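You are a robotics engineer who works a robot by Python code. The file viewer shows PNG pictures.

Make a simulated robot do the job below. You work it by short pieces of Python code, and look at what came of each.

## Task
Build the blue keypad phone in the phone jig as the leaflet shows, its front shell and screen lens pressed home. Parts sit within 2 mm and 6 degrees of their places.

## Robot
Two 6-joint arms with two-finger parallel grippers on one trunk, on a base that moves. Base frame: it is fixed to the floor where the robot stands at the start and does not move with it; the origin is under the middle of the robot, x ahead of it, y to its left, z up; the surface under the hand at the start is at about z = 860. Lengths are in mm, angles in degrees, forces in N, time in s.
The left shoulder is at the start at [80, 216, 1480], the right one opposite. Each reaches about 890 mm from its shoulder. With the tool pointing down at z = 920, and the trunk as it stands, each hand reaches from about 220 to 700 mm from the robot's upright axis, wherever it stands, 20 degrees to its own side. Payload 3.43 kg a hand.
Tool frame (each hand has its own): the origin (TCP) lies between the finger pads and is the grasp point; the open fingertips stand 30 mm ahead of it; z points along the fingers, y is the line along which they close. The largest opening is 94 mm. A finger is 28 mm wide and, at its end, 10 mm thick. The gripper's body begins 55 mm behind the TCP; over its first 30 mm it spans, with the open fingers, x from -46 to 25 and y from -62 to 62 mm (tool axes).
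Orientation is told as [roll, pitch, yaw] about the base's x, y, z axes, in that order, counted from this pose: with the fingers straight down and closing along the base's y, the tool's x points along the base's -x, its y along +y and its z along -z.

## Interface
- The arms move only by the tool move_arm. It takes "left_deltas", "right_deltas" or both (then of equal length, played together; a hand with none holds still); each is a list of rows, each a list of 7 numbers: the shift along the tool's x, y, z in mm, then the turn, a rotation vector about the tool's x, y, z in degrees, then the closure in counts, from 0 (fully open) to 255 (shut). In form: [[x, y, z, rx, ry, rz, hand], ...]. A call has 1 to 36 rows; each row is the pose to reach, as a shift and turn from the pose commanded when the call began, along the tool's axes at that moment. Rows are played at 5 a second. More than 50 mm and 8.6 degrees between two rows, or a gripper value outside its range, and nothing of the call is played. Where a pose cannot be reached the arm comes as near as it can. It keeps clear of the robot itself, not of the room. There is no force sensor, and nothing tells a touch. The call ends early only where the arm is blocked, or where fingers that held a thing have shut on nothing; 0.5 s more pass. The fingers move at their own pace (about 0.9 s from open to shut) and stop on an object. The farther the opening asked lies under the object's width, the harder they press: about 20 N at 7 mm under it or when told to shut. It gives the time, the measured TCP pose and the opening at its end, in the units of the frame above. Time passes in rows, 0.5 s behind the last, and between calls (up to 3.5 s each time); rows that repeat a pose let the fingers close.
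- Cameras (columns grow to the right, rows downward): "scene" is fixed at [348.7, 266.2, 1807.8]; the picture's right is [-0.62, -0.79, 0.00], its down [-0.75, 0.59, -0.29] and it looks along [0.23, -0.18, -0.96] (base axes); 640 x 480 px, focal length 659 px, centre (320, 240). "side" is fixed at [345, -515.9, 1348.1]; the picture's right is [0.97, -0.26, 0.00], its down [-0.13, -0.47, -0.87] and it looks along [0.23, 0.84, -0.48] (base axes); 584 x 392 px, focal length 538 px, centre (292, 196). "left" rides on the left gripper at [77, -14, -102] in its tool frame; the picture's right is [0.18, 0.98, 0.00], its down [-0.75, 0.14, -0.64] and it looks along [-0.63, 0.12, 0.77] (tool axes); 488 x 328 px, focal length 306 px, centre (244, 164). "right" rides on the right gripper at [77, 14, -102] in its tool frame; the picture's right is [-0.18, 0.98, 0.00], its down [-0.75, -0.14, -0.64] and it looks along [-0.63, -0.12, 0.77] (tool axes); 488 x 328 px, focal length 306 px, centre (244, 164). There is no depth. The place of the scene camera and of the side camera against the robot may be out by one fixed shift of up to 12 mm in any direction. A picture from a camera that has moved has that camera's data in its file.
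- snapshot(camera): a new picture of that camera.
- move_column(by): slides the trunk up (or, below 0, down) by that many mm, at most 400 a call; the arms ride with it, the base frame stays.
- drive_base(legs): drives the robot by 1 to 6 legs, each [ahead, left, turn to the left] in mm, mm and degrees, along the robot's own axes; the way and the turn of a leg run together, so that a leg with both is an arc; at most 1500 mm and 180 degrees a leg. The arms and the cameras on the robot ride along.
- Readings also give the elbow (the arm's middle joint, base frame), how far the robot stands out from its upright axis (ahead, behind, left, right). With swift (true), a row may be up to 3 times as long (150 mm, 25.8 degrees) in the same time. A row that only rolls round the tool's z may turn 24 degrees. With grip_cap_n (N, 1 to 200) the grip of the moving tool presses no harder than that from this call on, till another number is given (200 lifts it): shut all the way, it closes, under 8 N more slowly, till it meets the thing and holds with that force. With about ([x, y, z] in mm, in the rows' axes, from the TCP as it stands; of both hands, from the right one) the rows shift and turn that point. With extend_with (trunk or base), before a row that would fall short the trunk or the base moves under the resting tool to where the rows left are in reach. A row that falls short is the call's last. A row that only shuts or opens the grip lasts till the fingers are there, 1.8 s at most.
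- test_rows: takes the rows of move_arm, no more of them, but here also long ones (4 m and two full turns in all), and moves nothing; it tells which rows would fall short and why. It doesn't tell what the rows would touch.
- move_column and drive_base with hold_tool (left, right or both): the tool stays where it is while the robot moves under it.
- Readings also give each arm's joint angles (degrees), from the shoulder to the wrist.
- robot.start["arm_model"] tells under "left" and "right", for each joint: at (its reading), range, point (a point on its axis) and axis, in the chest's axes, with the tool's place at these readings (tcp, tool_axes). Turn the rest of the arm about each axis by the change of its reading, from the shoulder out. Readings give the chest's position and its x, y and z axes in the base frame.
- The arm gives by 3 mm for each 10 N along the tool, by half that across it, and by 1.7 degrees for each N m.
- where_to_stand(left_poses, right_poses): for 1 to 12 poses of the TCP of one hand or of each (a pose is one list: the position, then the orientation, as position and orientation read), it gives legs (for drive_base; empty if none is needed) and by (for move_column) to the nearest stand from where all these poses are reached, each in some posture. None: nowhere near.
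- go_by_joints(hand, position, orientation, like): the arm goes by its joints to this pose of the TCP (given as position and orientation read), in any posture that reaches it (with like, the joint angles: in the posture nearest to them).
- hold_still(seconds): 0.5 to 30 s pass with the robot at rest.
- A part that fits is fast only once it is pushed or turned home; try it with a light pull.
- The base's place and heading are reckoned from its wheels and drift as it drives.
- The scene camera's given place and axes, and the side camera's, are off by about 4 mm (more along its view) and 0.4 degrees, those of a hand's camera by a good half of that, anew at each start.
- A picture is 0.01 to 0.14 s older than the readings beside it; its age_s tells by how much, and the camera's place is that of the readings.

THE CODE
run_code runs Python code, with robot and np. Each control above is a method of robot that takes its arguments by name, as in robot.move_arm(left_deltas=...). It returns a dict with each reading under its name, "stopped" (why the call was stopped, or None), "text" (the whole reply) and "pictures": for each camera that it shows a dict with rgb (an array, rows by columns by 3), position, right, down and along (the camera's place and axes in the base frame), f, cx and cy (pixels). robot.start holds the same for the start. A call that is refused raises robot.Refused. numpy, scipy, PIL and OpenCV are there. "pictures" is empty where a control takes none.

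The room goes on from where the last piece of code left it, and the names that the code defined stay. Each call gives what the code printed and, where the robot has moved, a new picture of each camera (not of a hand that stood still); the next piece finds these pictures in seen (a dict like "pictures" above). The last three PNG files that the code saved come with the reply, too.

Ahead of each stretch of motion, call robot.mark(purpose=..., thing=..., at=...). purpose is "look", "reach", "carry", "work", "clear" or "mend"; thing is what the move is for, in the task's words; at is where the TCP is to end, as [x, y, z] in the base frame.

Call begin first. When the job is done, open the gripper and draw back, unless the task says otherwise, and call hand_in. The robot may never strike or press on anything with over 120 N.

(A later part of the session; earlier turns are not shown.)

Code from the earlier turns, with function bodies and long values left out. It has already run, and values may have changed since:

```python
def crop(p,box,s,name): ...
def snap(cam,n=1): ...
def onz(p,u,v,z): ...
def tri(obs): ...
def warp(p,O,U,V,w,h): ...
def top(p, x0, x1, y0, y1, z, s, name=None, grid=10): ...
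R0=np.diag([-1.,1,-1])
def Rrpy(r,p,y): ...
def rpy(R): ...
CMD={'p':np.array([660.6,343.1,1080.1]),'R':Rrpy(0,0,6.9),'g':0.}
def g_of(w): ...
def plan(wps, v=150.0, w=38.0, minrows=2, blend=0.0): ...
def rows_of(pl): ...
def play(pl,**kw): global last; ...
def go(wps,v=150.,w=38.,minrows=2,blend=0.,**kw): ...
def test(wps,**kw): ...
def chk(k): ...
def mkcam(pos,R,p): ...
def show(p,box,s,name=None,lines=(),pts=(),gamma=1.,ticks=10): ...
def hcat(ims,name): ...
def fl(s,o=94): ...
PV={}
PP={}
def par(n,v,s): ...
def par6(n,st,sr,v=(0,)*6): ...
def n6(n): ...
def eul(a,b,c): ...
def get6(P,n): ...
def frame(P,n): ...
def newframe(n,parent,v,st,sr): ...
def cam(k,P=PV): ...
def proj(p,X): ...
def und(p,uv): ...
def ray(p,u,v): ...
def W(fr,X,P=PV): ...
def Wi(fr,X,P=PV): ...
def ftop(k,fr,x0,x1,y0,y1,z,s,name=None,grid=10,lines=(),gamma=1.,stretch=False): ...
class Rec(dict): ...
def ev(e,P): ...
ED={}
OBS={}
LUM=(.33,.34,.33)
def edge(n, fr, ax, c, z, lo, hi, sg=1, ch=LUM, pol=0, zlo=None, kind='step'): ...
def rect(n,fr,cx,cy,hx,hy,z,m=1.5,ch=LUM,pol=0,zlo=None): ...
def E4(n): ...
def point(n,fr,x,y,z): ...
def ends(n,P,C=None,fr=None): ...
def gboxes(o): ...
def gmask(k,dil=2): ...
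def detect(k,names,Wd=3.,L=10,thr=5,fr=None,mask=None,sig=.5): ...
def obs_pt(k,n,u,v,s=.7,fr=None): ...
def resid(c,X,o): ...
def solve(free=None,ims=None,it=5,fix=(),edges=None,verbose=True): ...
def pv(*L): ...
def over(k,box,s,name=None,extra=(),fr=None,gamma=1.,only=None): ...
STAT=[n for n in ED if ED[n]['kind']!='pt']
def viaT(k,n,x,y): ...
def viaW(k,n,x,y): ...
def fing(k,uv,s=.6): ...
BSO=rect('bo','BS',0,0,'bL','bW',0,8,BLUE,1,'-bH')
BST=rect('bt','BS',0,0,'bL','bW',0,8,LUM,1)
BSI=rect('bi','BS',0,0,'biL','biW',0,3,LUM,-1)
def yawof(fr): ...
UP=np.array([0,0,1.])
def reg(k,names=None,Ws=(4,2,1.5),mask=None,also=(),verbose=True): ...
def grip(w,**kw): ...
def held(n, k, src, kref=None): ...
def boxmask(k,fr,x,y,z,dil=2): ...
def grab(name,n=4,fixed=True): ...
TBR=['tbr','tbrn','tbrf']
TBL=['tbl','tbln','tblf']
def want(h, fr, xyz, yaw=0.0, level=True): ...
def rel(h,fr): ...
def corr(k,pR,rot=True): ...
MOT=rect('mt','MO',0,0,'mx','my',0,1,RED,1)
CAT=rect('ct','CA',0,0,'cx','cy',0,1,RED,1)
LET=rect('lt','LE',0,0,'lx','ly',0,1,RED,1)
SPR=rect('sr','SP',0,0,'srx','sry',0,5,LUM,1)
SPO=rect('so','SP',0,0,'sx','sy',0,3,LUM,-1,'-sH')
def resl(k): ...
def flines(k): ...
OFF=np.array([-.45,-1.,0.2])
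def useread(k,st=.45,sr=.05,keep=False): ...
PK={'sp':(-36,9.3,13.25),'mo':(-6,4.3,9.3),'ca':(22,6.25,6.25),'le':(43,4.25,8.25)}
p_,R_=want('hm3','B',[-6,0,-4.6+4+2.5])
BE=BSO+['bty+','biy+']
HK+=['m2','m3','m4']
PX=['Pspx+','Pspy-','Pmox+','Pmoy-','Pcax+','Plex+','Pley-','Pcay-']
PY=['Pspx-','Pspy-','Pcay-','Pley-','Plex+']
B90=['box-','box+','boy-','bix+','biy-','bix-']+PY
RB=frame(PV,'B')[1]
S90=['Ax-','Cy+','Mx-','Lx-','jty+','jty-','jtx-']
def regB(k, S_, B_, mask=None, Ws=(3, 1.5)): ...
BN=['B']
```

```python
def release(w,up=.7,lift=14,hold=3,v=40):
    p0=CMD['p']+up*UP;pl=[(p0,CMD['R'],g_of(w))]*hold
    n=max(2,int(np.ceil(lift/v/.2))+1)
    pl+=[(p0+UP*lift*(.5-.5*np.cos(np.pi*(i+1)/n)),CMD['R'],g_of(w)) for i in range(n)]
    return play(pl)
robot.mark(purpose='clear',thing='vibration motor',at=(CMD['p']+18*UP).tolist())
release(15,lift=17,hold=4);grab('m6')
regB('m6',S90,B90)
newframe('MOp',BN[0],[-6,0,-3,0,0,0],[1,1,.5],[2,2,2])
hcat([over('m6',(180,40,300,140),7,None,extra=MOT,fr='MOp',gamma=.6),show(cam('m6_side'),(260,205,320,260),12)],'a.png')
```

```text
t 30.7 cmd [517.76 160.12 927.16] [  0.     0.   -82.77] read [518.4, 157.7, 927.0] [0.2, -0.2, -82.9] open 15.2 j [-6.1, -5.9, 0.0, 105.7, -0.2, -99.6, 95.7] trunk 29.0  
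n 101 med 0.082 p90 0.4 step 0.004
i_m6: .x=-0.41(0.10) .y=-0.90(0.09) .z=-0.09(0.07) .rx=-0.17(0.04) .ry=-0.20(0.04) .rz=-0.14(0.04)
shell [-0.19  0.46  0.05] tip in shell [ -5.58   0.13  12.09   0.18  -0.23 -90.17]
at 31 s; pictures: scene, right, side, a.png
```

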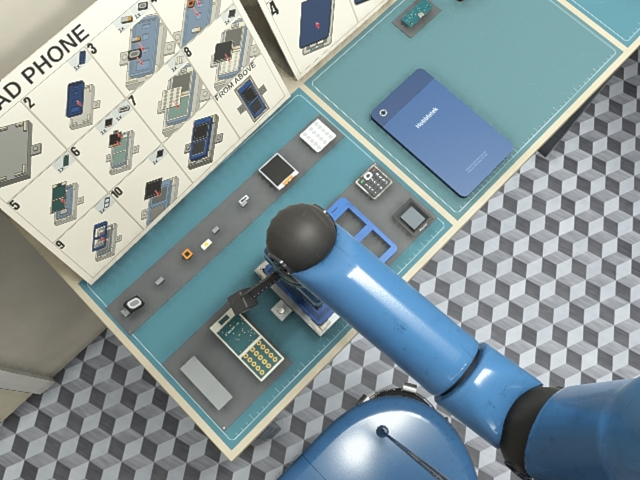

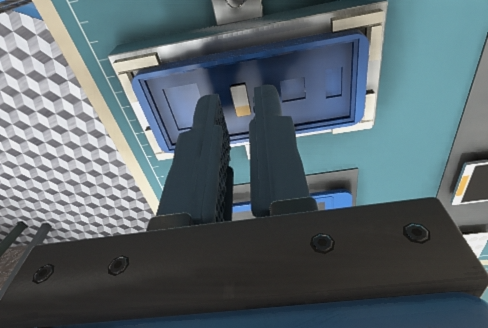

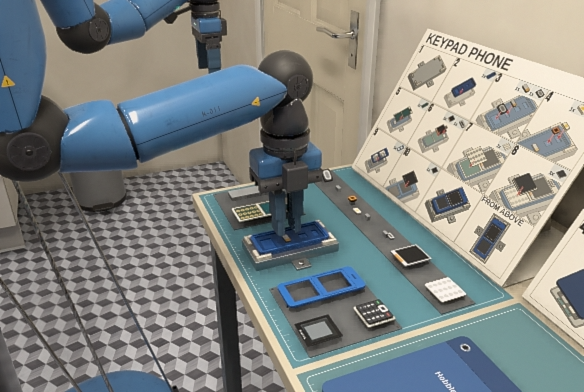

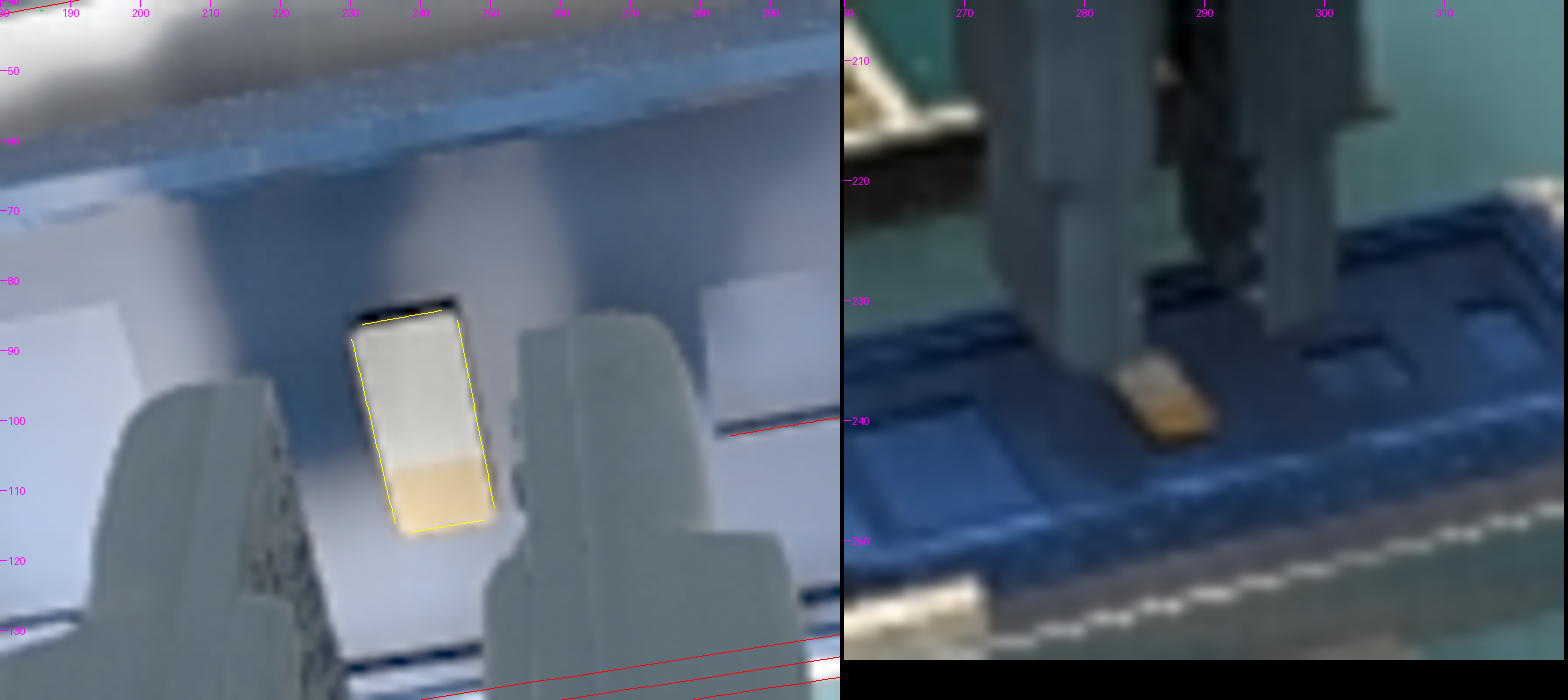

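```python
HK+=['m5','m6']
def grasp_pose(fr,xyz,yaw,back=0.):
    t,R=frame(PV,fr);Ru=R@eul(0,0,yaw);return W(fr,xyz)+Ru[:,2]*(30+back),Ru@R0
PP['SP.ry']=(0,.5);solve(['SP'],it=3);pv('SP')
p_,R_=grasp_pose('SP',[0,0,-2],-90,12);p2,_=grasp_pose('SP',[0,0,-2],-90,38)
wps=[(CMD['p']+8*UP,None,None),(p2-OFF,R_,30),(p_-OFF,R_,30)]
test(wps,v=110,blend=8)
robot.mark(purpose='reach',thing='loudspeaker',at=grasp_pose('SP',[0,0,-2],-90)[0].tolist())
go(wps,v=110,blend=8);grab('s1')
reg('s1',['Ax-','Ax+','Bx+','My+','Ly+','Ly+2']+SPR)
over('s1',(0,0,488,250),3,'a.png');over('s1',(190,60,310,160),9,'b.png',extra=SPO,gamma=.6);
```

```text
n 1699 med 0.069 p90 0.25 step 0.002
SP: .x=151.22(0.06) .y=189.40(0.11) .z=12.31(0.17) .rx=35.78(0.77) .ry=-0.19(0.45) .rz=-0.46(0.88)
every row is in reach
t 33.9 cmd [656.26 341.66 904.82] [  0.28  35.8  -83.07] read [656.5, 341.6, 904.6] [0.3, 35.7, -83.0] open 29.1 j [-9.3, 22.9, 0.0, 57.5, 36.3, -76.6, 91.8] trunk 29.0  
n 54 med 0.099 p90 0.19 step 0.0
i_s1: .x=-0.11(0.08) .y=-1.06(0.07) .z=-0.25(0.16) .rx=-0.10(0.05) .ry=-0.04(0.05) .rz=0.00(0.03)
at 34 s; pictures: scene, right, side, a.png, b.png
```

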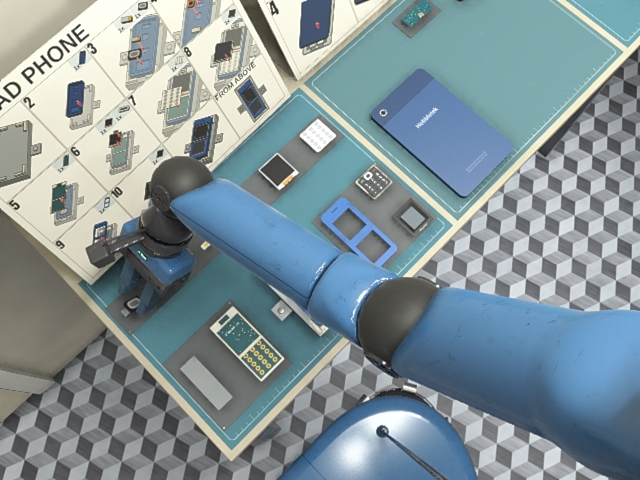

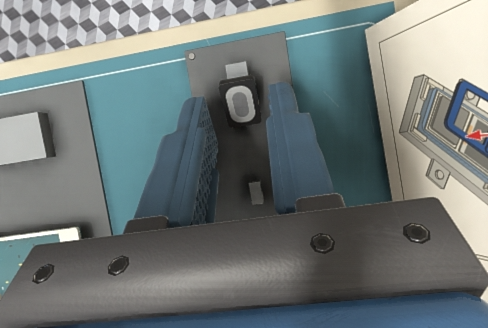

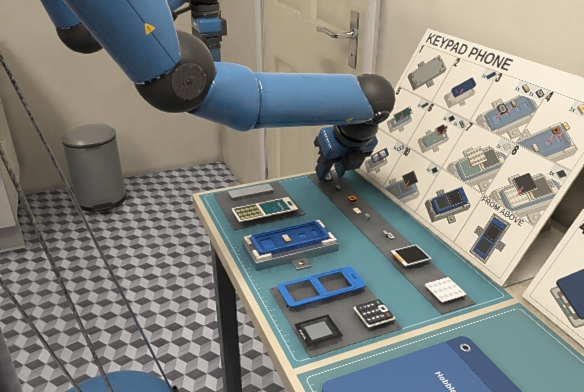

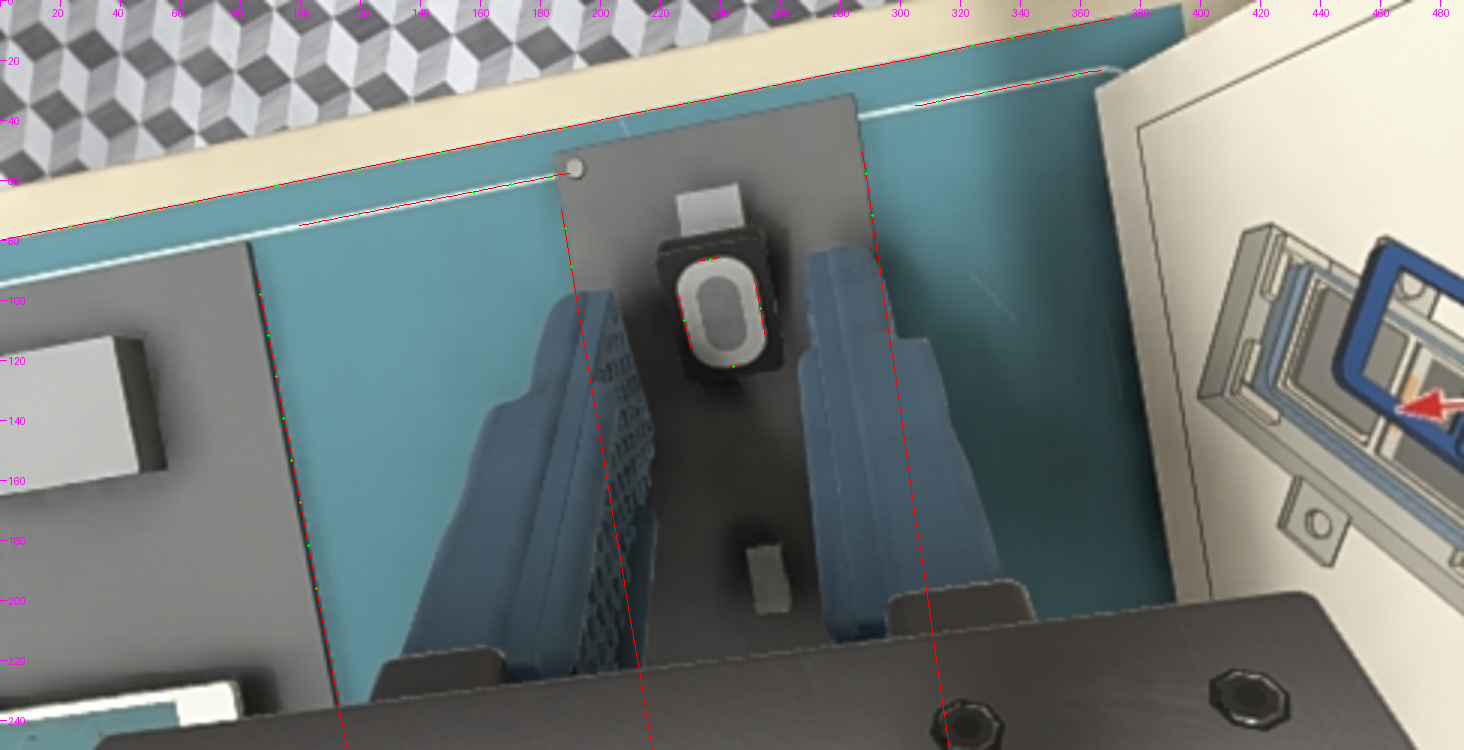

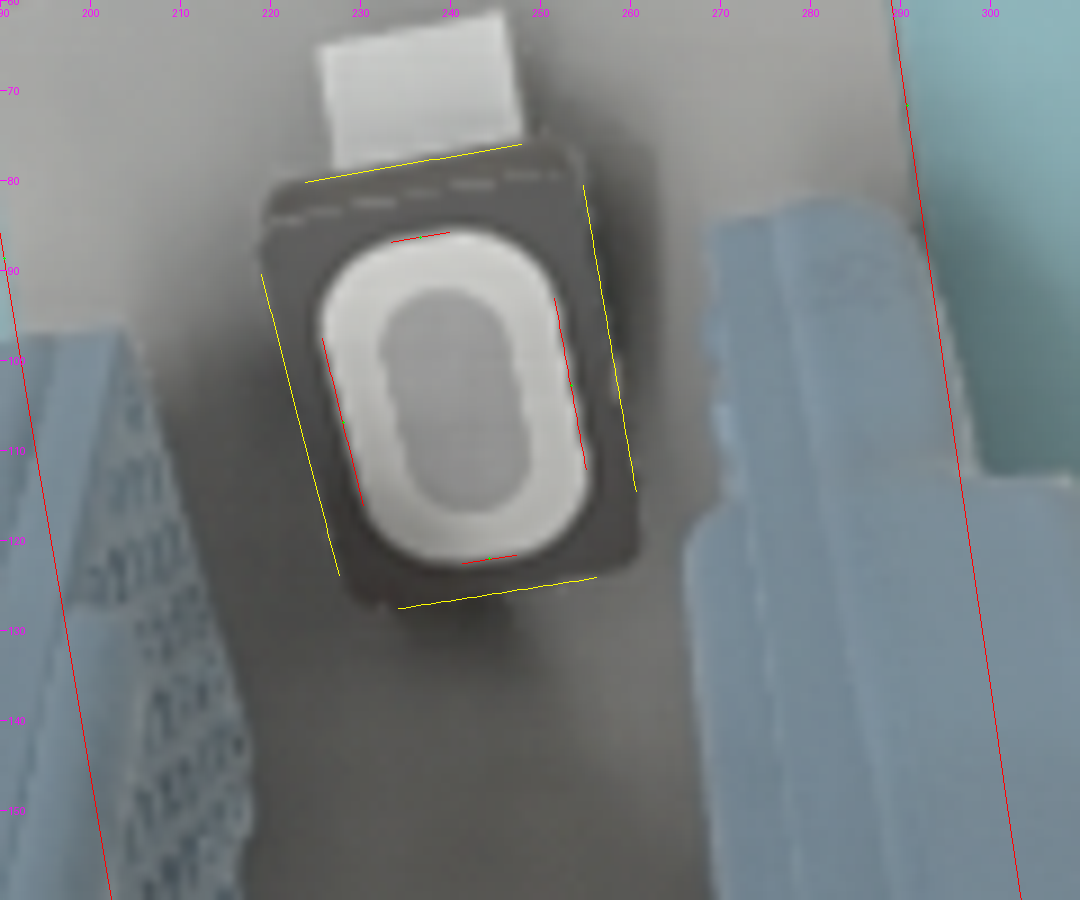

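```python
HK.append('s1');detect('s1',['sox-','soy+','soy-'],1.5,thr=3);solve(it=4);pv('SP','mount','T','s*')
d=rel('SP','@s1');print(d)
pR=corr('s1',grasp_pose('SP',[0,0,-2.1],-90))
go([(pR[0],pR[1],25)],v=22);grab('s2')
SS=['Ax-','Ax+','Bx+','My+','Ly+','Ly+2']
reg('s2',SS+SPR);print(rel('SP','@s2'))
over('s2',(190,60,310,160),7,'b.png',extra=SPO,gamma=.6);
```

```text
n 1759 med 0.073 p90 0.24 step 0.083
SP: .x=151.45(0.20) .y=189.35(0.18) .z=12.36(0.23) .rx=35.98(1.09) .ry=-0.20(0.45) .rz=-0.11(0.64)
mount: .x=0.50(0.25) .y=1.25(0.17) .z=1.40(0.32) .rx=-0.06(0.04) .ry=-0.27(0.05) .rz=-0.14(0.06)
T: .x=527.00 .y=157.00 .z=860.08(0.29) .rx=0.04(0.04) .ry=-0.06(0.05) .rz=7.29(0.06)
s*: sx=9.02(0.09) sy=13.03(0.14) sH=4.36(0.25) srx=6.64(0.06) sry=10.54(0.16)
[-0.46 -0.33 -9.66  0.33  0.22 90.33]
t 35.6 cmd [655.25 348.7  895.44] [  0.29  36.13 -82.66] read [655.5, 346.9, 894.0] [0.3, 36.2, -82.7] open 25.9 j [-9.8, 23.9, 0.0, 54.1, 37.1, -74.6, 90.4] trunk 29.0  
n 56 med 0.055 p90 0.11 step 0.0
i_s2: .x=-0.28(0.07) .y=-1.92(0.06) .z=-0.08(0.14) .rx=0.06(0.05) .ry=0.02(0.05) .rz=-0.07(0.03)
[-0.64  0.27  1.5  -0.17  0.02 90.09]
at 36 s; pictures: scene, right, side, b.png
```

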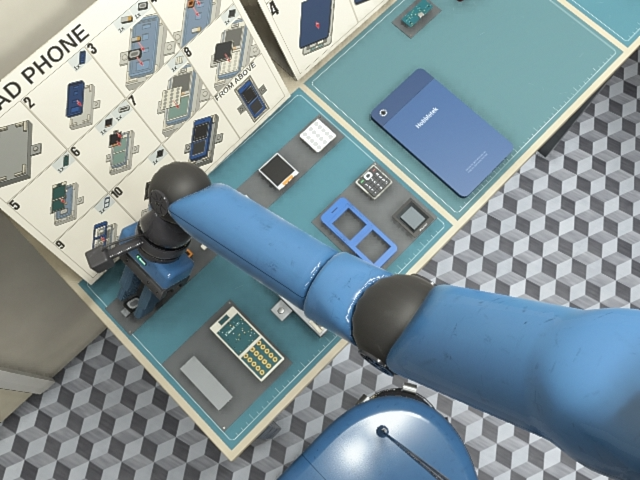

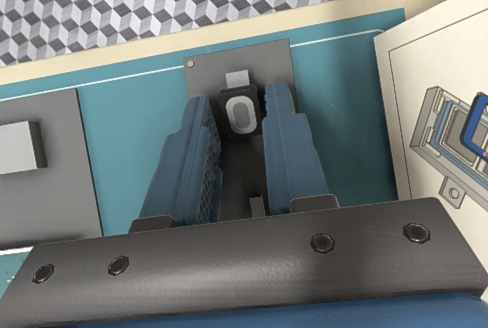

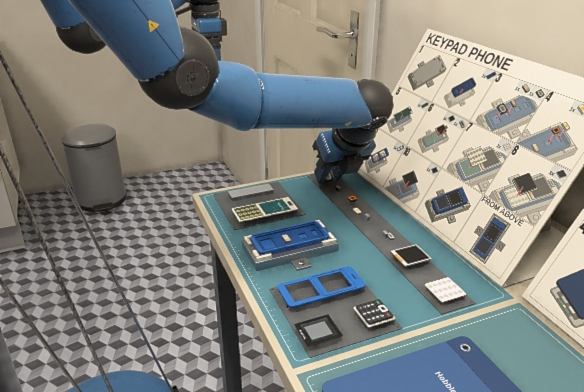

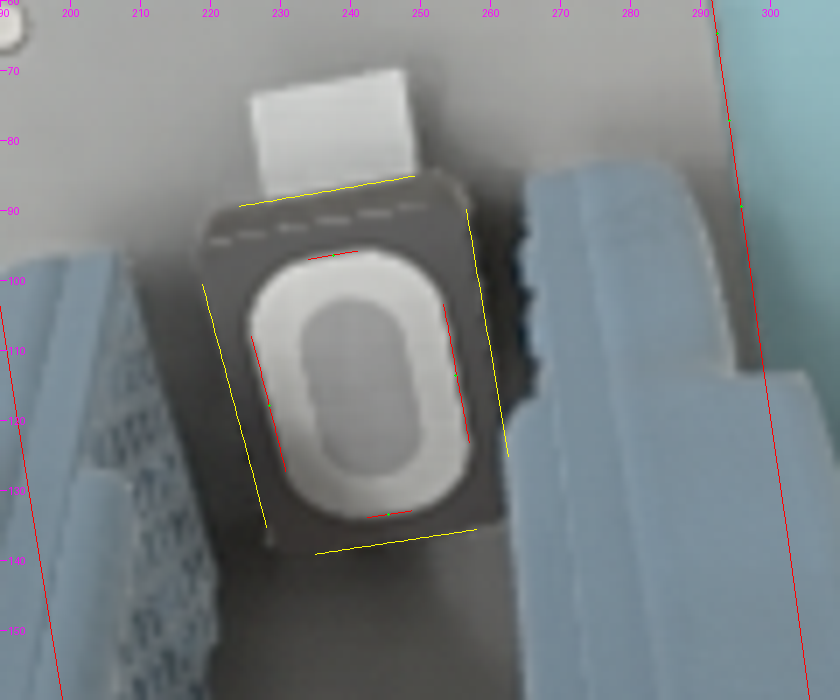

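```python
Ru=frame(PV,'@s2')[1];p_=CMD['p']+Ru@[-.3,.15,-.6]
play([(p_,CMD['R'],CMD['g']),(p_,CMD['R'],255.)],grip_cap_n=7);grab('s3')
reg('s3',SS);print(rel('SP','@s3'))
held('hs3','s3','SP');par('hs3.y',0,.1);par('hs3.rz',90,.3);PP['hs3.z']=(PV['hs3.z'],.15)
for Wd in(2.5,1.5): detect('s3',['srx-','sry-','sry+','soy+'],Wd,fr='hs3',thr=2);solve(['hs3'],['s3'])
pv('hs3')
over('s3',(190,60,310,160),7,'b.png',extra=SPO,fr='hs3',gamma=.6);
```

```text
t 36.9 cmd [655.32 349.31 895.13] [  0.29  36.13 -82.66] read [655.9, 347.2, 894.0] [0.2, 36.2, -82.8] open 17.4 j [-9.8, 24.1, 0.0, 53.7, 37.2, -74.6, 90.3] trunk 29.0  
n 53 med 0.036 p90 0.1 step 0.0
i_s3: .x=0.03(0.08) .y=-2.16(0.07) .z=0.12(0.15) .rx=0.06(0.05) .ry=0.09(0.05) .rz=-0.07(0.03)
[-0.44 -0.13  1.78 -0.17 -0.04 90.14]
n 60 med 0.037 p90 0.1 step 0.0
n 61 med 0.038 p90 0.1 step 0.0
hs3: .x=-0.51(0.11) .y=-0.06(0.07) .z=1.80(0.15) .rx=0.04(0.73) .ry=0.11(0.95) .rz=90.00(0.29)
at 37 s; pictures: scene, right, side, b.png
```

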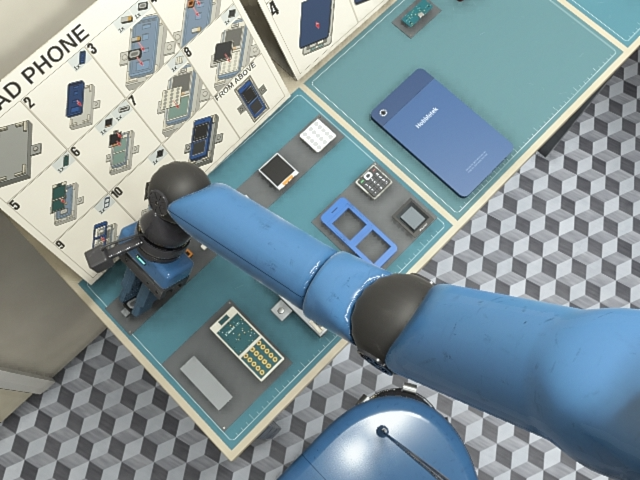

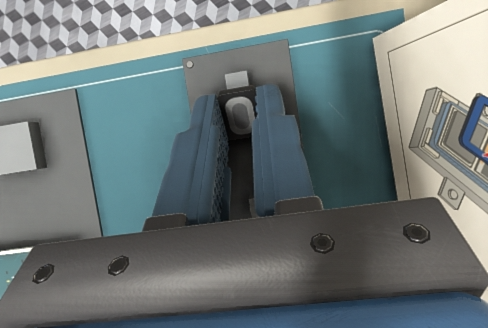

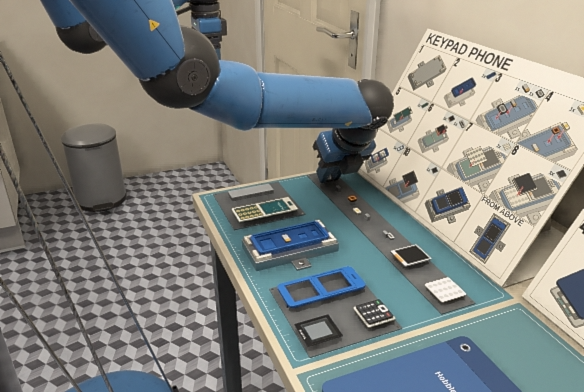

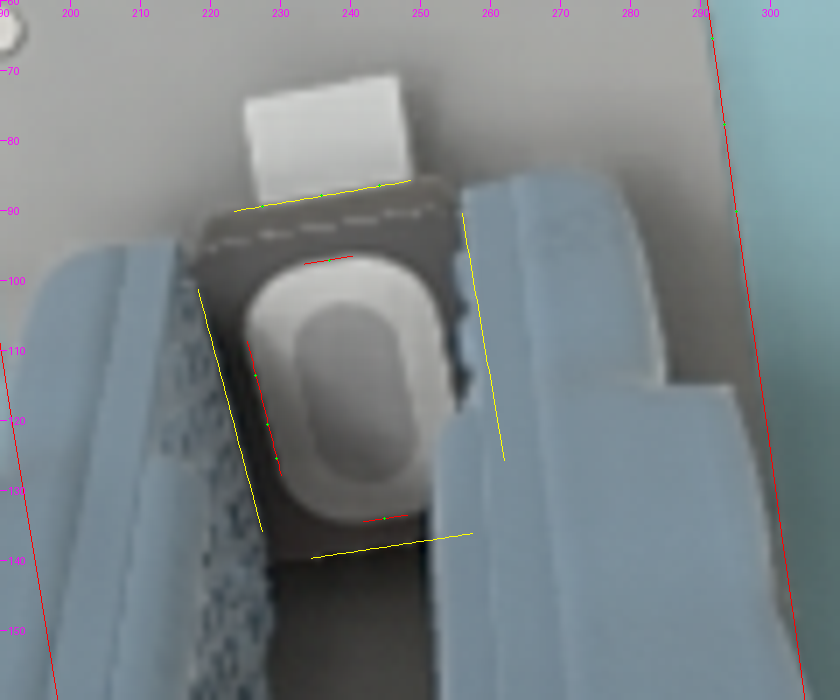

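```python
def wantR(h,fr,xyz,e=(0,0,0),flat=True):
    t,R=get6(PV,h)
    if flat: R=eul(0,0,PV[h+'.rz'])
    Ru=frame(PV,fr)[1]@eul(*e)@R.T
    return W(fr,xyz)-Ru@t+Ru[:,2]*30,Ru@R0
p_,R_=wantR('hs3',BN[0],[-35.5,0,2.6],(0,8,0))
robot.mark(purpose='carry',thing='loudspeaker',at=(p_-3*UP).tolist())
wps=[(CMD['p']+[0,-5,14],None,None),(CMD['p']+[-12,-12,32],None,None),(p_-OFF+16*UP,R_,None),(p_-OFF,R_,None)]
test(wps,v=100,blend=8)
go(wps,v=100,blend=8);grab('s4')
B90s=['box-','box+','boy-','bix+','biy-','Pcay-','Pley-','Plex+']
regB('s4',S90,B90s);resl('s4')
def reheld(n,k,src,edges,st=(.4,.05,.15),sr=(.7,.3,.15),thr=2,Ws=(2.5,1.5)):
    newframe(n,'@'+k,[PV[a] for a in n6(src)],st,sr)
    for Wd in Ws: detect(k,edges,Wd,fr=n,thr=thr);solve([n],[k],verbose=False)
    pv(n);print('part in shell',rel(n,BN[0]))
reheld('hs4','s4','hs3',['srx-','sry-','sry+'])
over('s4',(150,50,400,190),5,'a.png',extra=SPO+[W(BN[0],[[-45.3,-13.3,-5],[-26.7,-13.3,-5],[-26.7,13.3,-5],[-45.3,13.3,-5],[-45.3,-13.3,-5]])],fr='hs4',gamma=.6);
```

```text
every row is in reach
t 40.6 cmd [492.42 156.08 915.24] [ -7.98   0.05 -82.68] read [493.1, 154.2, 916.3] [-8.1, -0.2, -82.5] open 17.4 j [-5.9, -5.4, 0.0, 102.7, 0.6, -105.3, 95.4] trunk 29.0  
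n 92 med 0.074 p90 0.68 step 0.004
i_s4: .x=0.48(0.10) .y=-1.00(0.11) .z=0.32(0.11) .rx=-0.28(0.04) .ry=0.05(0.04) .rz=0.14(0.04)
shell [-0.03  0.4   0.02] tip in shell [-34.93  -0.73   0.94  -8.08  -0.27 -89.85]
s4 {'Cy+': -0.06, 'Mx-': -0.08, 'Lx-': -0.03, 'jty+': 0.17, 'jty-': -0.07, 'jtx-': 0.04, 'box-': 0.03, 'box+': -0.04, 'boy-': -0.03, 'bix+': 0.15, 'biy-': 0.03, 'Pcay-': 0.05, 'Pley-': -0.03, 'Plex+': -0.11}
hs4: .x=-0.51(0.14) .y=-0.06(0.04) .z=1.80(0.14) .rx=0.17(0.59) .ry=0.12(0.30) .rz=90.00(0.15)
part in shell [-34.74  -0.21   2.73  -0.11   8.2    0.11]
at 41 s; pictures: scene, right, side, a.png
```

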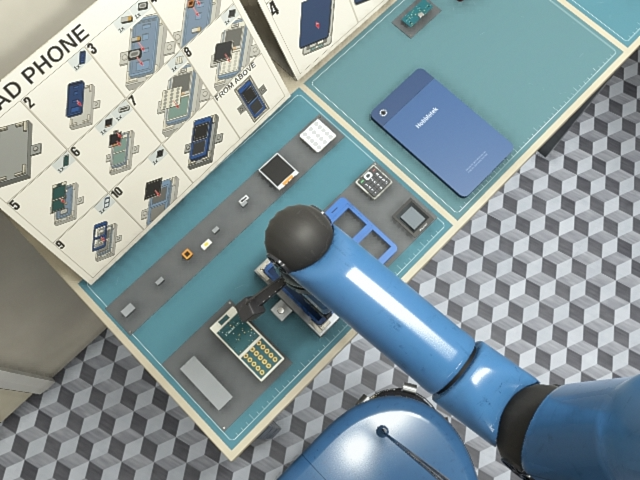

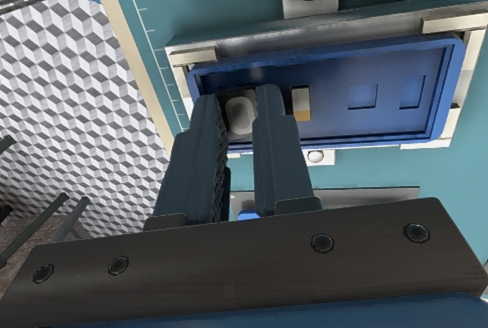

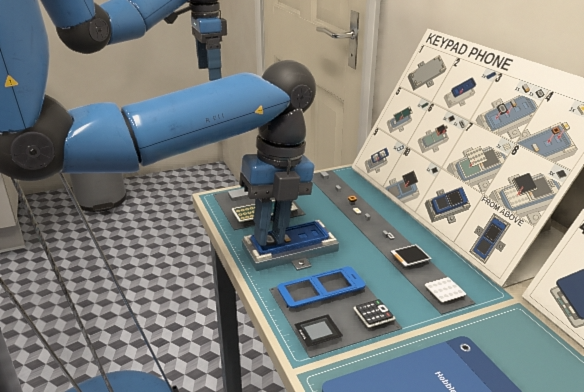

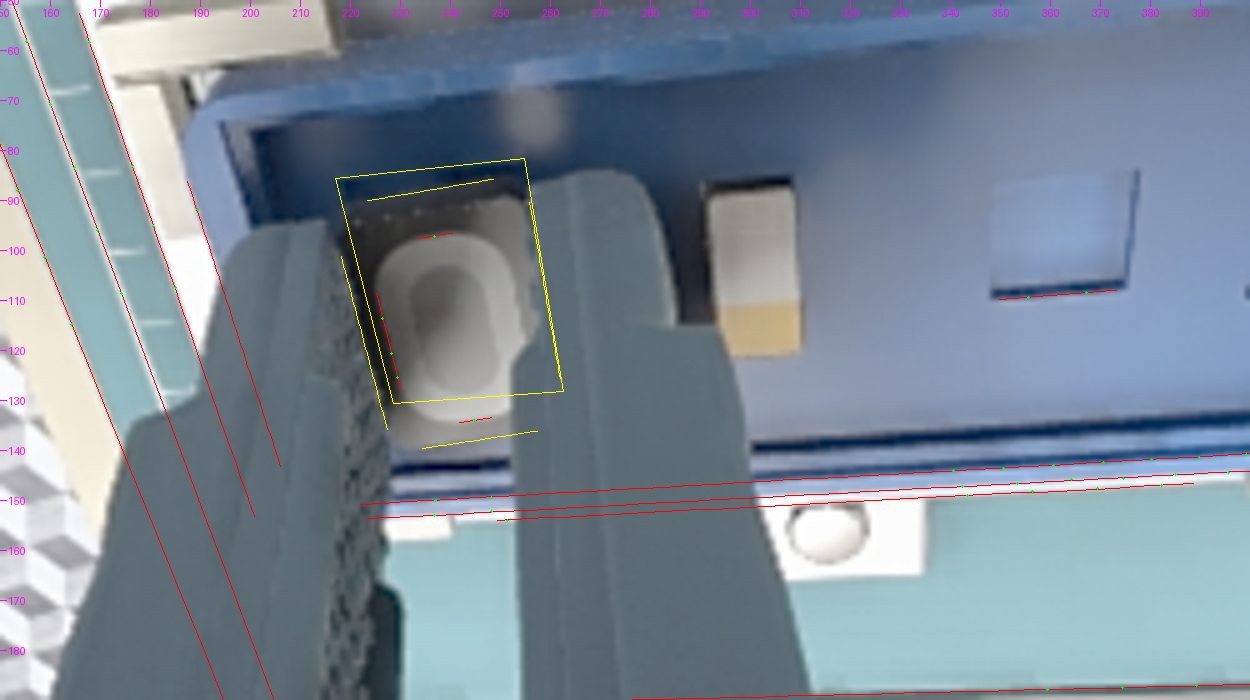

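```python
go([(CMD['p']+RB@[-.9,.15,-1.5],None,None),(CMD['p']+RB@[-.9,.15,-3.7],None,None)],v=6);grab('s5')
regB('s5',S90,B90s);reheld('hs5','s5','hs4',['srx-','sry-','sry+'])
over('s5',(150,50,400,190),5,'a.png',extra=[W(BN[0],[[-45.3,-13.3,-5],[-26.7,-13.3,-5],[-26.7,13.3,-5],[-45.3,13.3,-5],[-45.3,-13.3,-5]])],fr='hs5',gamma=.6);
```

```text
t 41.9 cmd [491.51 156.12 911.54] [ -7.98   0.05 -82.68] read [491.3, 155.1, 912.3] [-8.0, -0.2, -82.5] open 17.4 j [-5.9, -5.6, 0.0, 102.3, 0.6, -104.7, 95.4] trunk 29.0  
n 89 med 0.069 p90 0.51 step 0.01
i_s5: .x=-0.24(0.09) .y=-1.18(0.10) .z=0.64(0.12) .rx=-0.25(0.05) .ry=-0.03(0.05) .rz=0.15(0.04)
shell [-0.06  0.42 -0.02] tip in shell [-36.5   -0.7   -2.44  -8.    -0.25 -89.79]
hs5: .x=-0.51(0.14) .y=-0.07(0.04) .z=1.80(0.14) .rx=0.26(0.59) .ry=0.12(0.30) .rz=90.00(0.15)
part in shell [-36.32  -0.19  -0.65   0.01   8.12   0.18]
at 42 s; pictures: scene, right, side, a.png
```

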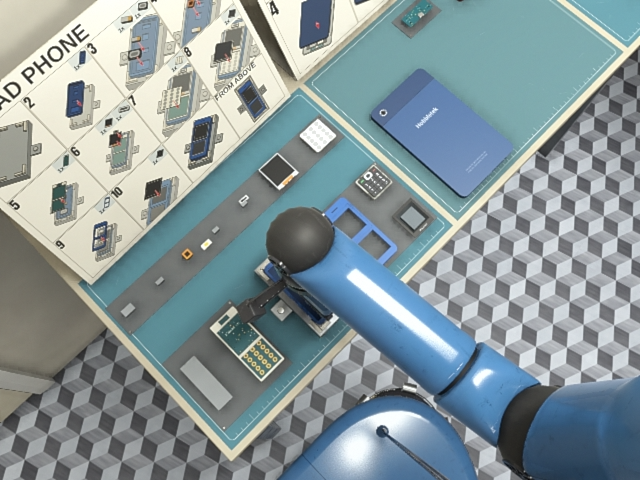

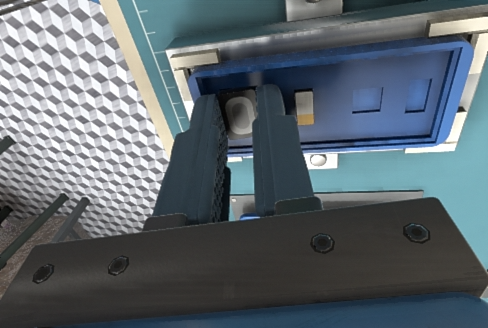

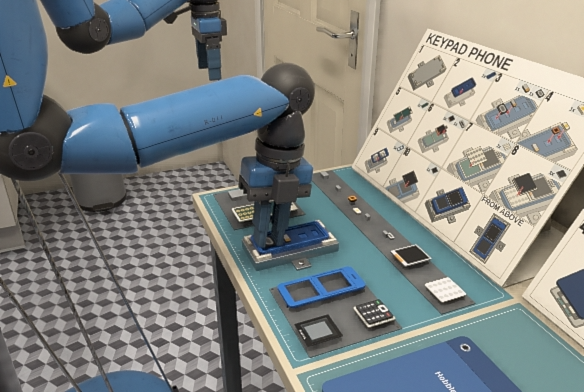

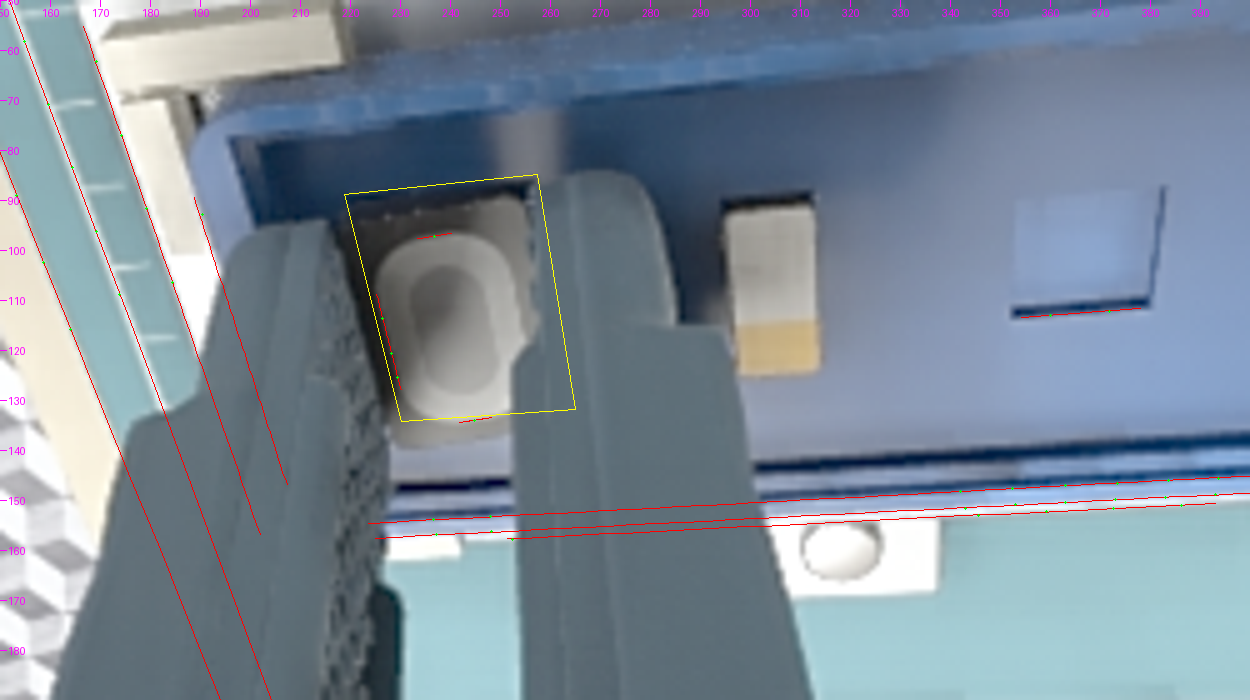

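```python
go([(CMD['p']+RB@[1.4,.05,.2],None,None)],v=6);grab('s6')
regB('s6',S90,B90s);reheld('hs6','s6','hs4',['srx-','sry-','sry+'])
```

```text
t 42.7 cmd [492.89 156.35 911.74] [ -7.98   0.05 -82.68] read [491.6, 155.0, 912.2] [-8.2, -0.1, -82.4] open 17.4 j [-5.8, -5.4, 0.0, 102.0, 0.6, -104.8, 95.3] trunk 29.0  
n 89 med 0.1 p90 0.71 step 0.003
i_s6: .x=-1.13(0.09) .y=-1.43(0.11) .z=0.48(0.11) .rx=-0.20(0.05) .ry=0.16(0.05) .rz=0.22(0.04)
shell [0.26 0.43 0.03] tip in shell [-36.43  -0.74  -2.4   -8.18  -0.18 -89.77]
hs6: .x=-0.51(0.14) .y=-0.07(0.04) .z=1.80(0.14) .rx=0.26(0.59) .ry=0.12(0.30) .rz=90.00(0.15)
part in shell [-36.24  -0.22  -0.6    0.07   8.3    0.2 ]
at 43 s; pictures: scene, side
```

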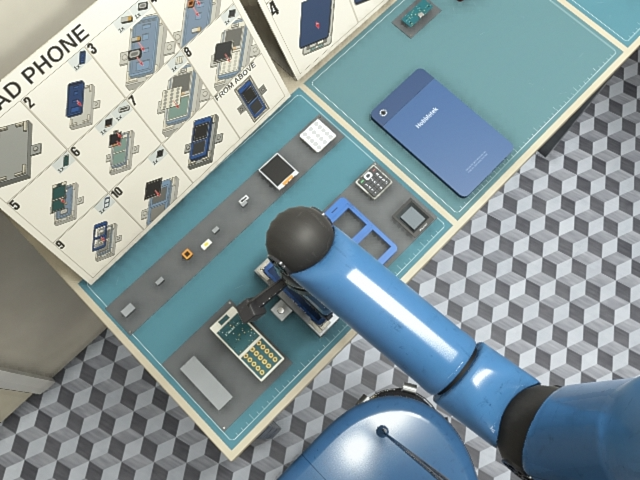

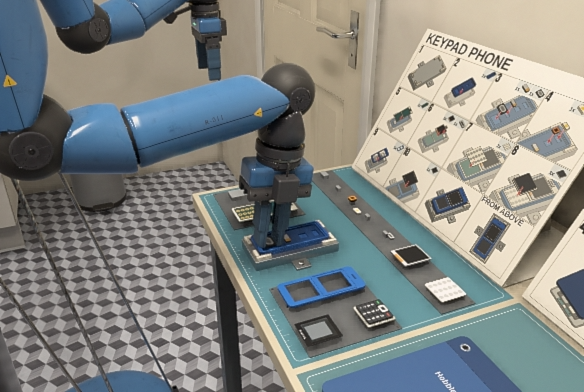

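```python
go([(CMD['p']+RB@[.4,.1,.5],None,None)],v=6);grab('s7')
regB('s7',S90,B90s);reheld('hs7','s7','hs4',['srx-','sry-','sry+'])
```

```text
t 43.3 cmd [493.28 156.5  912.24] [ -7.98   0.05 -82.68] read [492.2, 155.5, 913.2] [-8.2, -0.2, -82.5] open 17.4 j [-5.9, -5.3, 0.0, 102.0, 0.6, -104.9, 95.3] trunk 29.0  
n 89 med 0.102 p90 0.61 step 0.006
i_s7: .x=-0.37(0.10) .y=-1.12(0.10) .z=0.28(0.11) .rx=-0.28(0.05) .ry=0.15(0.05) .rz=0.14(0.04)
shell [ 0.35  0.44 -0.  ] tip in shell [-35.32  -0.49  -2.09  -8.19  -0.26 -89.82]
hs7: .x=-0.51(0.14) .y=-0.07(0.04) .z=1.81(0.14) .rx=0.25(0.59) .ry=0.12(0.30) .rz=90.00(0.15)
part in shell [-35.13   0.03  -0.29  -0.01   8.31   0.14]
at 43 s; pictures: scene, side
```

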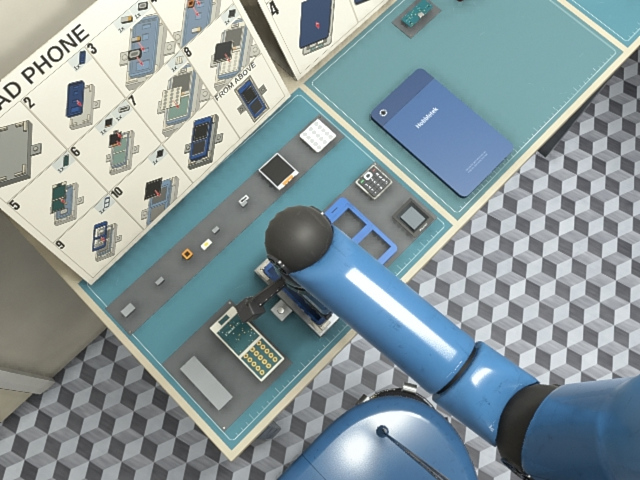

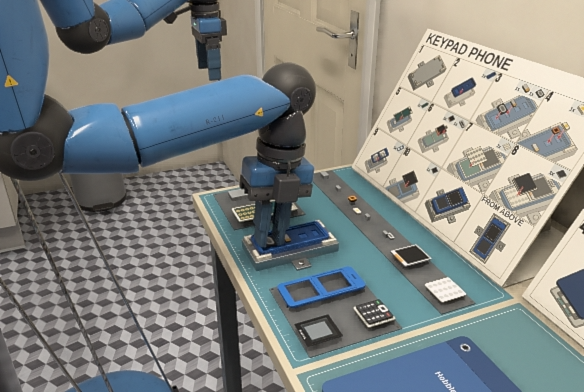

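```python
robot.mark(purpose='clear',thing='loudspeaker',at=(CMD['p']+15*UP).tolist())
release(22.5,up=0,lift=15,hold=2);grab('s8')
regB('s8',S90,B90s)
newframe('SPp',BN[0],[-36,0,-3,0,0,0],[1,1,1],[3,3,2])
hcat([over('s8',(180,40,300,140),7,None,extra=SPR+SPO,fr='SPp',gamma=.6),show(cam('s8_side'),(245,210,305,265),12)],'a.png')
```

```text
t 45.0 cmd [493.28 156.5  927.24] [ -7.98   0.05 -82.68] read [493.6, 155.3, 928.3] [-7.8, 0.3, -82.5] open 22.7 j [-5.7, -5.4, 0.0, 104.9, 0.9, -107.2, 95.2] trunk 29.0  
n 87 med 0.094 p90 0.4 step 0.011
i_s8: .x=0.07(0.10) .y=-1.42(0.10) .z=0.42(0.11) .rx=0.23(0.04) .ry=-0.19(0.04) .rz=0.14(0.04)
shell [0.37 0.31 0.  ] tip in shell [-34.73  -0.45  13.01  -7.78   0.2  -89.84]
at 45 s; pictures: scene, right, side, a.png
```

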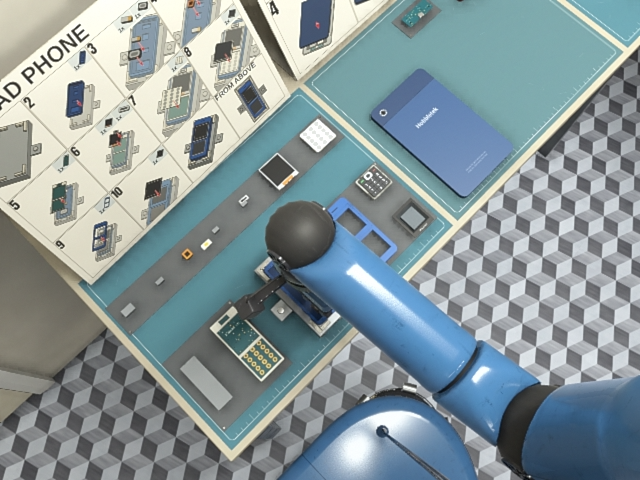

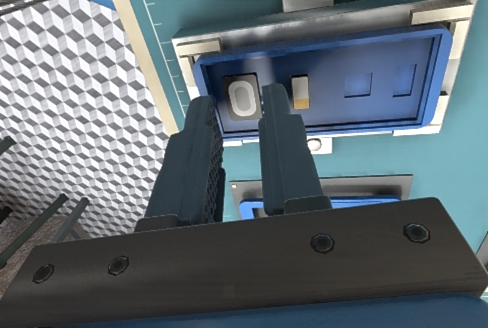

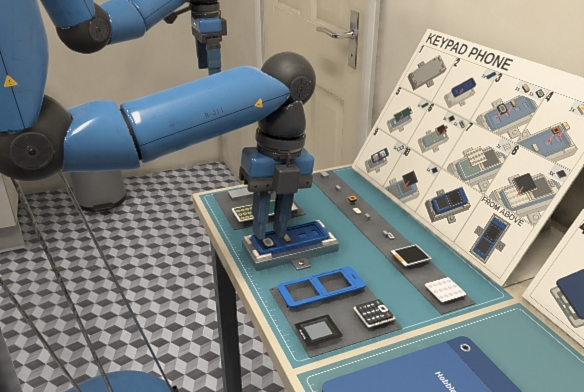

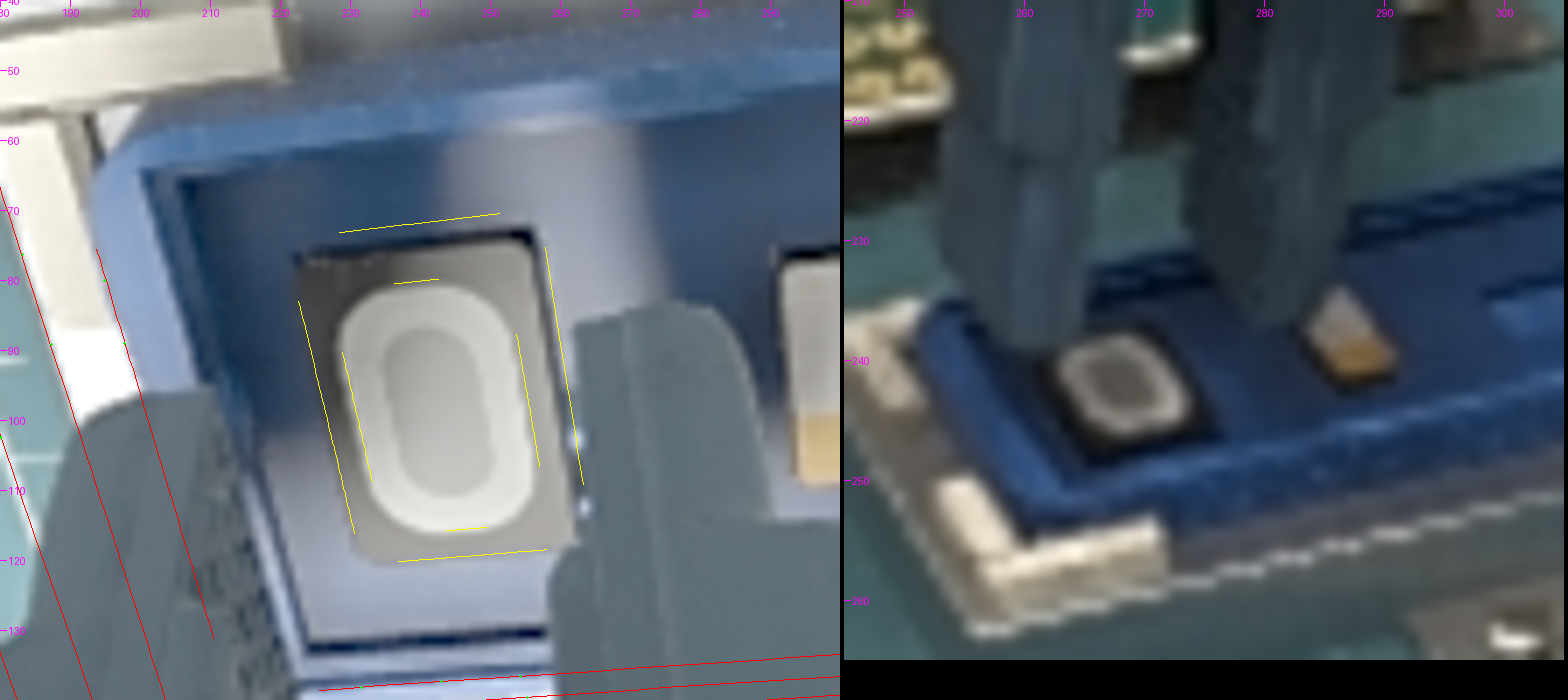

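```python
rect('st','SP',0,0,'sx','sy',0,3,LUM,0)
newframe('SPp',BN[0],[-36.3,0,-2.5,0,3,0],[1,1,1],[4,6,2])
for Wd in(2.5,1.5):
    detect('s8',SPR+['sty+','stx+','stx-'],Wd,fr='SPp',L=6,thr=3);detect('s8_side',SPR,Wd,fr='SPp');solve(['SPp'],['s8','s8_side'])
pv('SPp');resl('s8')
hcat([over('s8',(200,55,290,135),9,None,gamma=.8),ftop('s8',BN[0],-52,0,-20,20,-3,14,grid=5)],'a.png')
```

```text
n 108 med 0.109 p90 0.73 step 0.322
n 104 med 0.093 p90 0.4 step 0.107
SPp: .x=-36.22(0.11) .y=0.15(0.25) .z=-2.29(0.44) .rx=0.26(0.97) .ry=-0.50(1.75) .rz=-1.00(0.72)
s8 {'Cy+': -0.09, 'Mx-': -0.1, 'Lx-': -0.06, 'jty+': 0.48, 'jty-': -0.25, 'jtx-': 0.13, 'box-': -0.21, 'box+': -0.05, 'boy-': -0.01, 'bix+': 0.17, 'biy-': 0.01, 'Pcay-': 0.07, 'Pley-': -0.01, 'Plex+': -0.04, 'srx-': 0.1, 'srx+': -0.19, 'sry-': -0.05, 'sry+': 0.42, 'sty+': -0.09, 'stx+': 1.19, 'stx-': -0.03}
at 45 s; pictures: a.png
```

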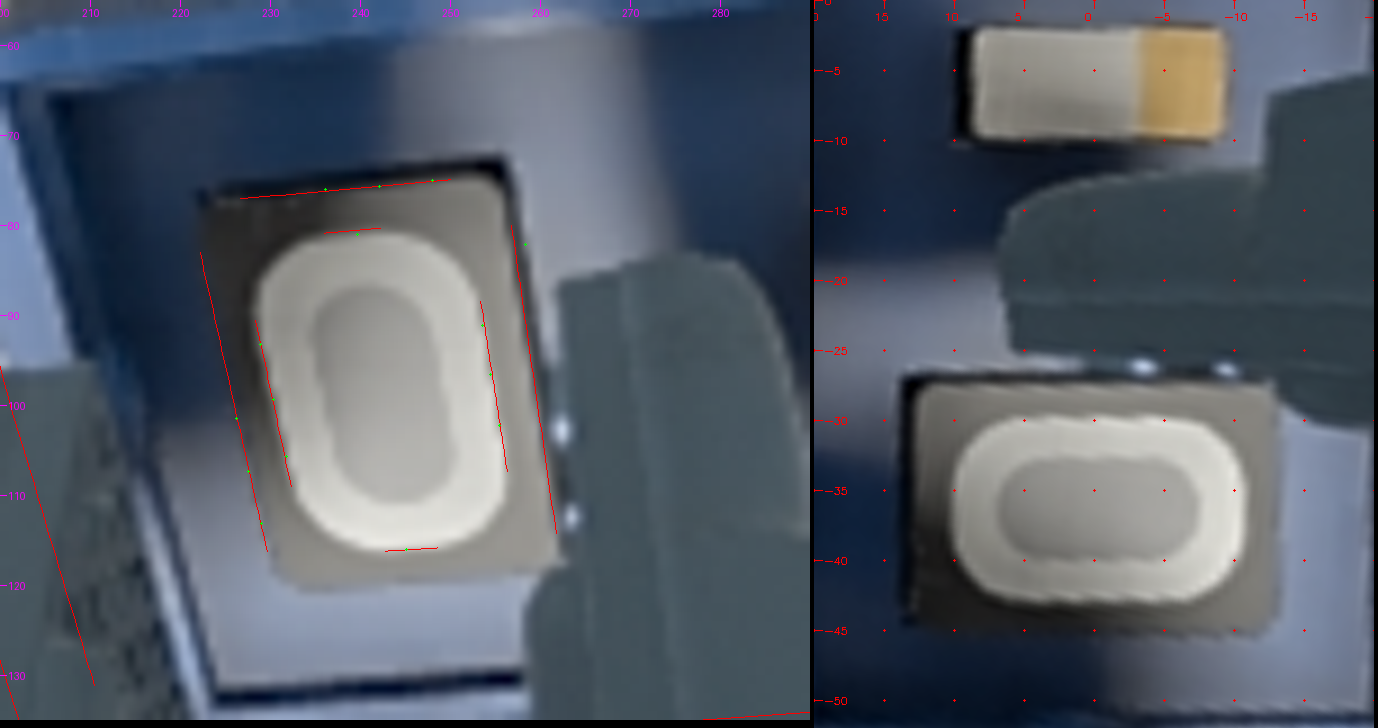

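```python
HK+=['s2','s3','s4','s5','s6','s7','s8']
for n in ['stx+','sty+','stx-']: OBS.pop(('s8',n),None)
OFF=np.array([-.35,-1.2,0.15])
yT=yawof('T');gm=W('CA',[0,0,-2.3])+30*UP
wps=[(CMD['p']+6*UP+[8,4,0],None,None),(gm+26*UP-OFF,[0,0,yT-90],22),(gm+7*UP-OFF,None,22)]
robot.mark(purpose='reach',thing='camera module',at=gm.tolist())
go(wps,v=120,blend=8);grab('c1')
SC=['Ax-','Ax+','Bx+','jty+','jtx+']
reg('c1',SC+CAT+LET,also=['CA','LE'],verbose=False);HK.append('c1');solve(it=3);resl('c1');pv('CA','LE','i_c1');print(rel('CA','@c1'))
over('c1',(0,0,488,250),3,'a.png');over('c1',(200,70,290,220),8,'b.png');
```

```text
t 47.9 cmd [666.98 263.92 908.83] [  0.     0.   -82.71] read [666.3, 262.7, 907.4] [-0.1, -0.3, -82.9] open 22.7 j [-14.0, 23.1, 0.0, 65.1, -0.2, -88.3, 103.8] trunk 29.0  
n 2391 med 0.07 p90 0.24 step 0.045
c1 {'Ax-': -0.01, 'Ax+': 0.0, 'Bx+': -0.01, 'jty+': 0.09, 'ctx-': 0.24, 'ctx+': -0.25, 'cty-': -0.31, 'cty+': 0.08, 'ltx-': 0.28, 'ltx+': -0.12, 'lty-': -0.0, 'lty+': 0.07}
CA: .x=151.88(0.17) .y=87.31(0.19) .z=14.05(0.21) .rx=0.05(0.48) .ry=-0.18(0.49) .rz=0.74(1.58)
LE: .x=145.60(0.17) .y=57.09(0.22) .z=6.12(0.25) .rx=0.10(0.48) .ry=-0.08(0.50) .rz=-0.10(1.51)
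i_c1: .x=-0.53(0.14) .y=-0.76(0.20) .z=-0.25(0.15) .rx=-0.30(0.05) .ry=0.03(0.04) .rz=-0.23(0.04)
[ 0.16  0.14 -4.22  0.41 -0.3  90.95]
at 48 s; pictures: scene, right, side, a.png, b.png
```

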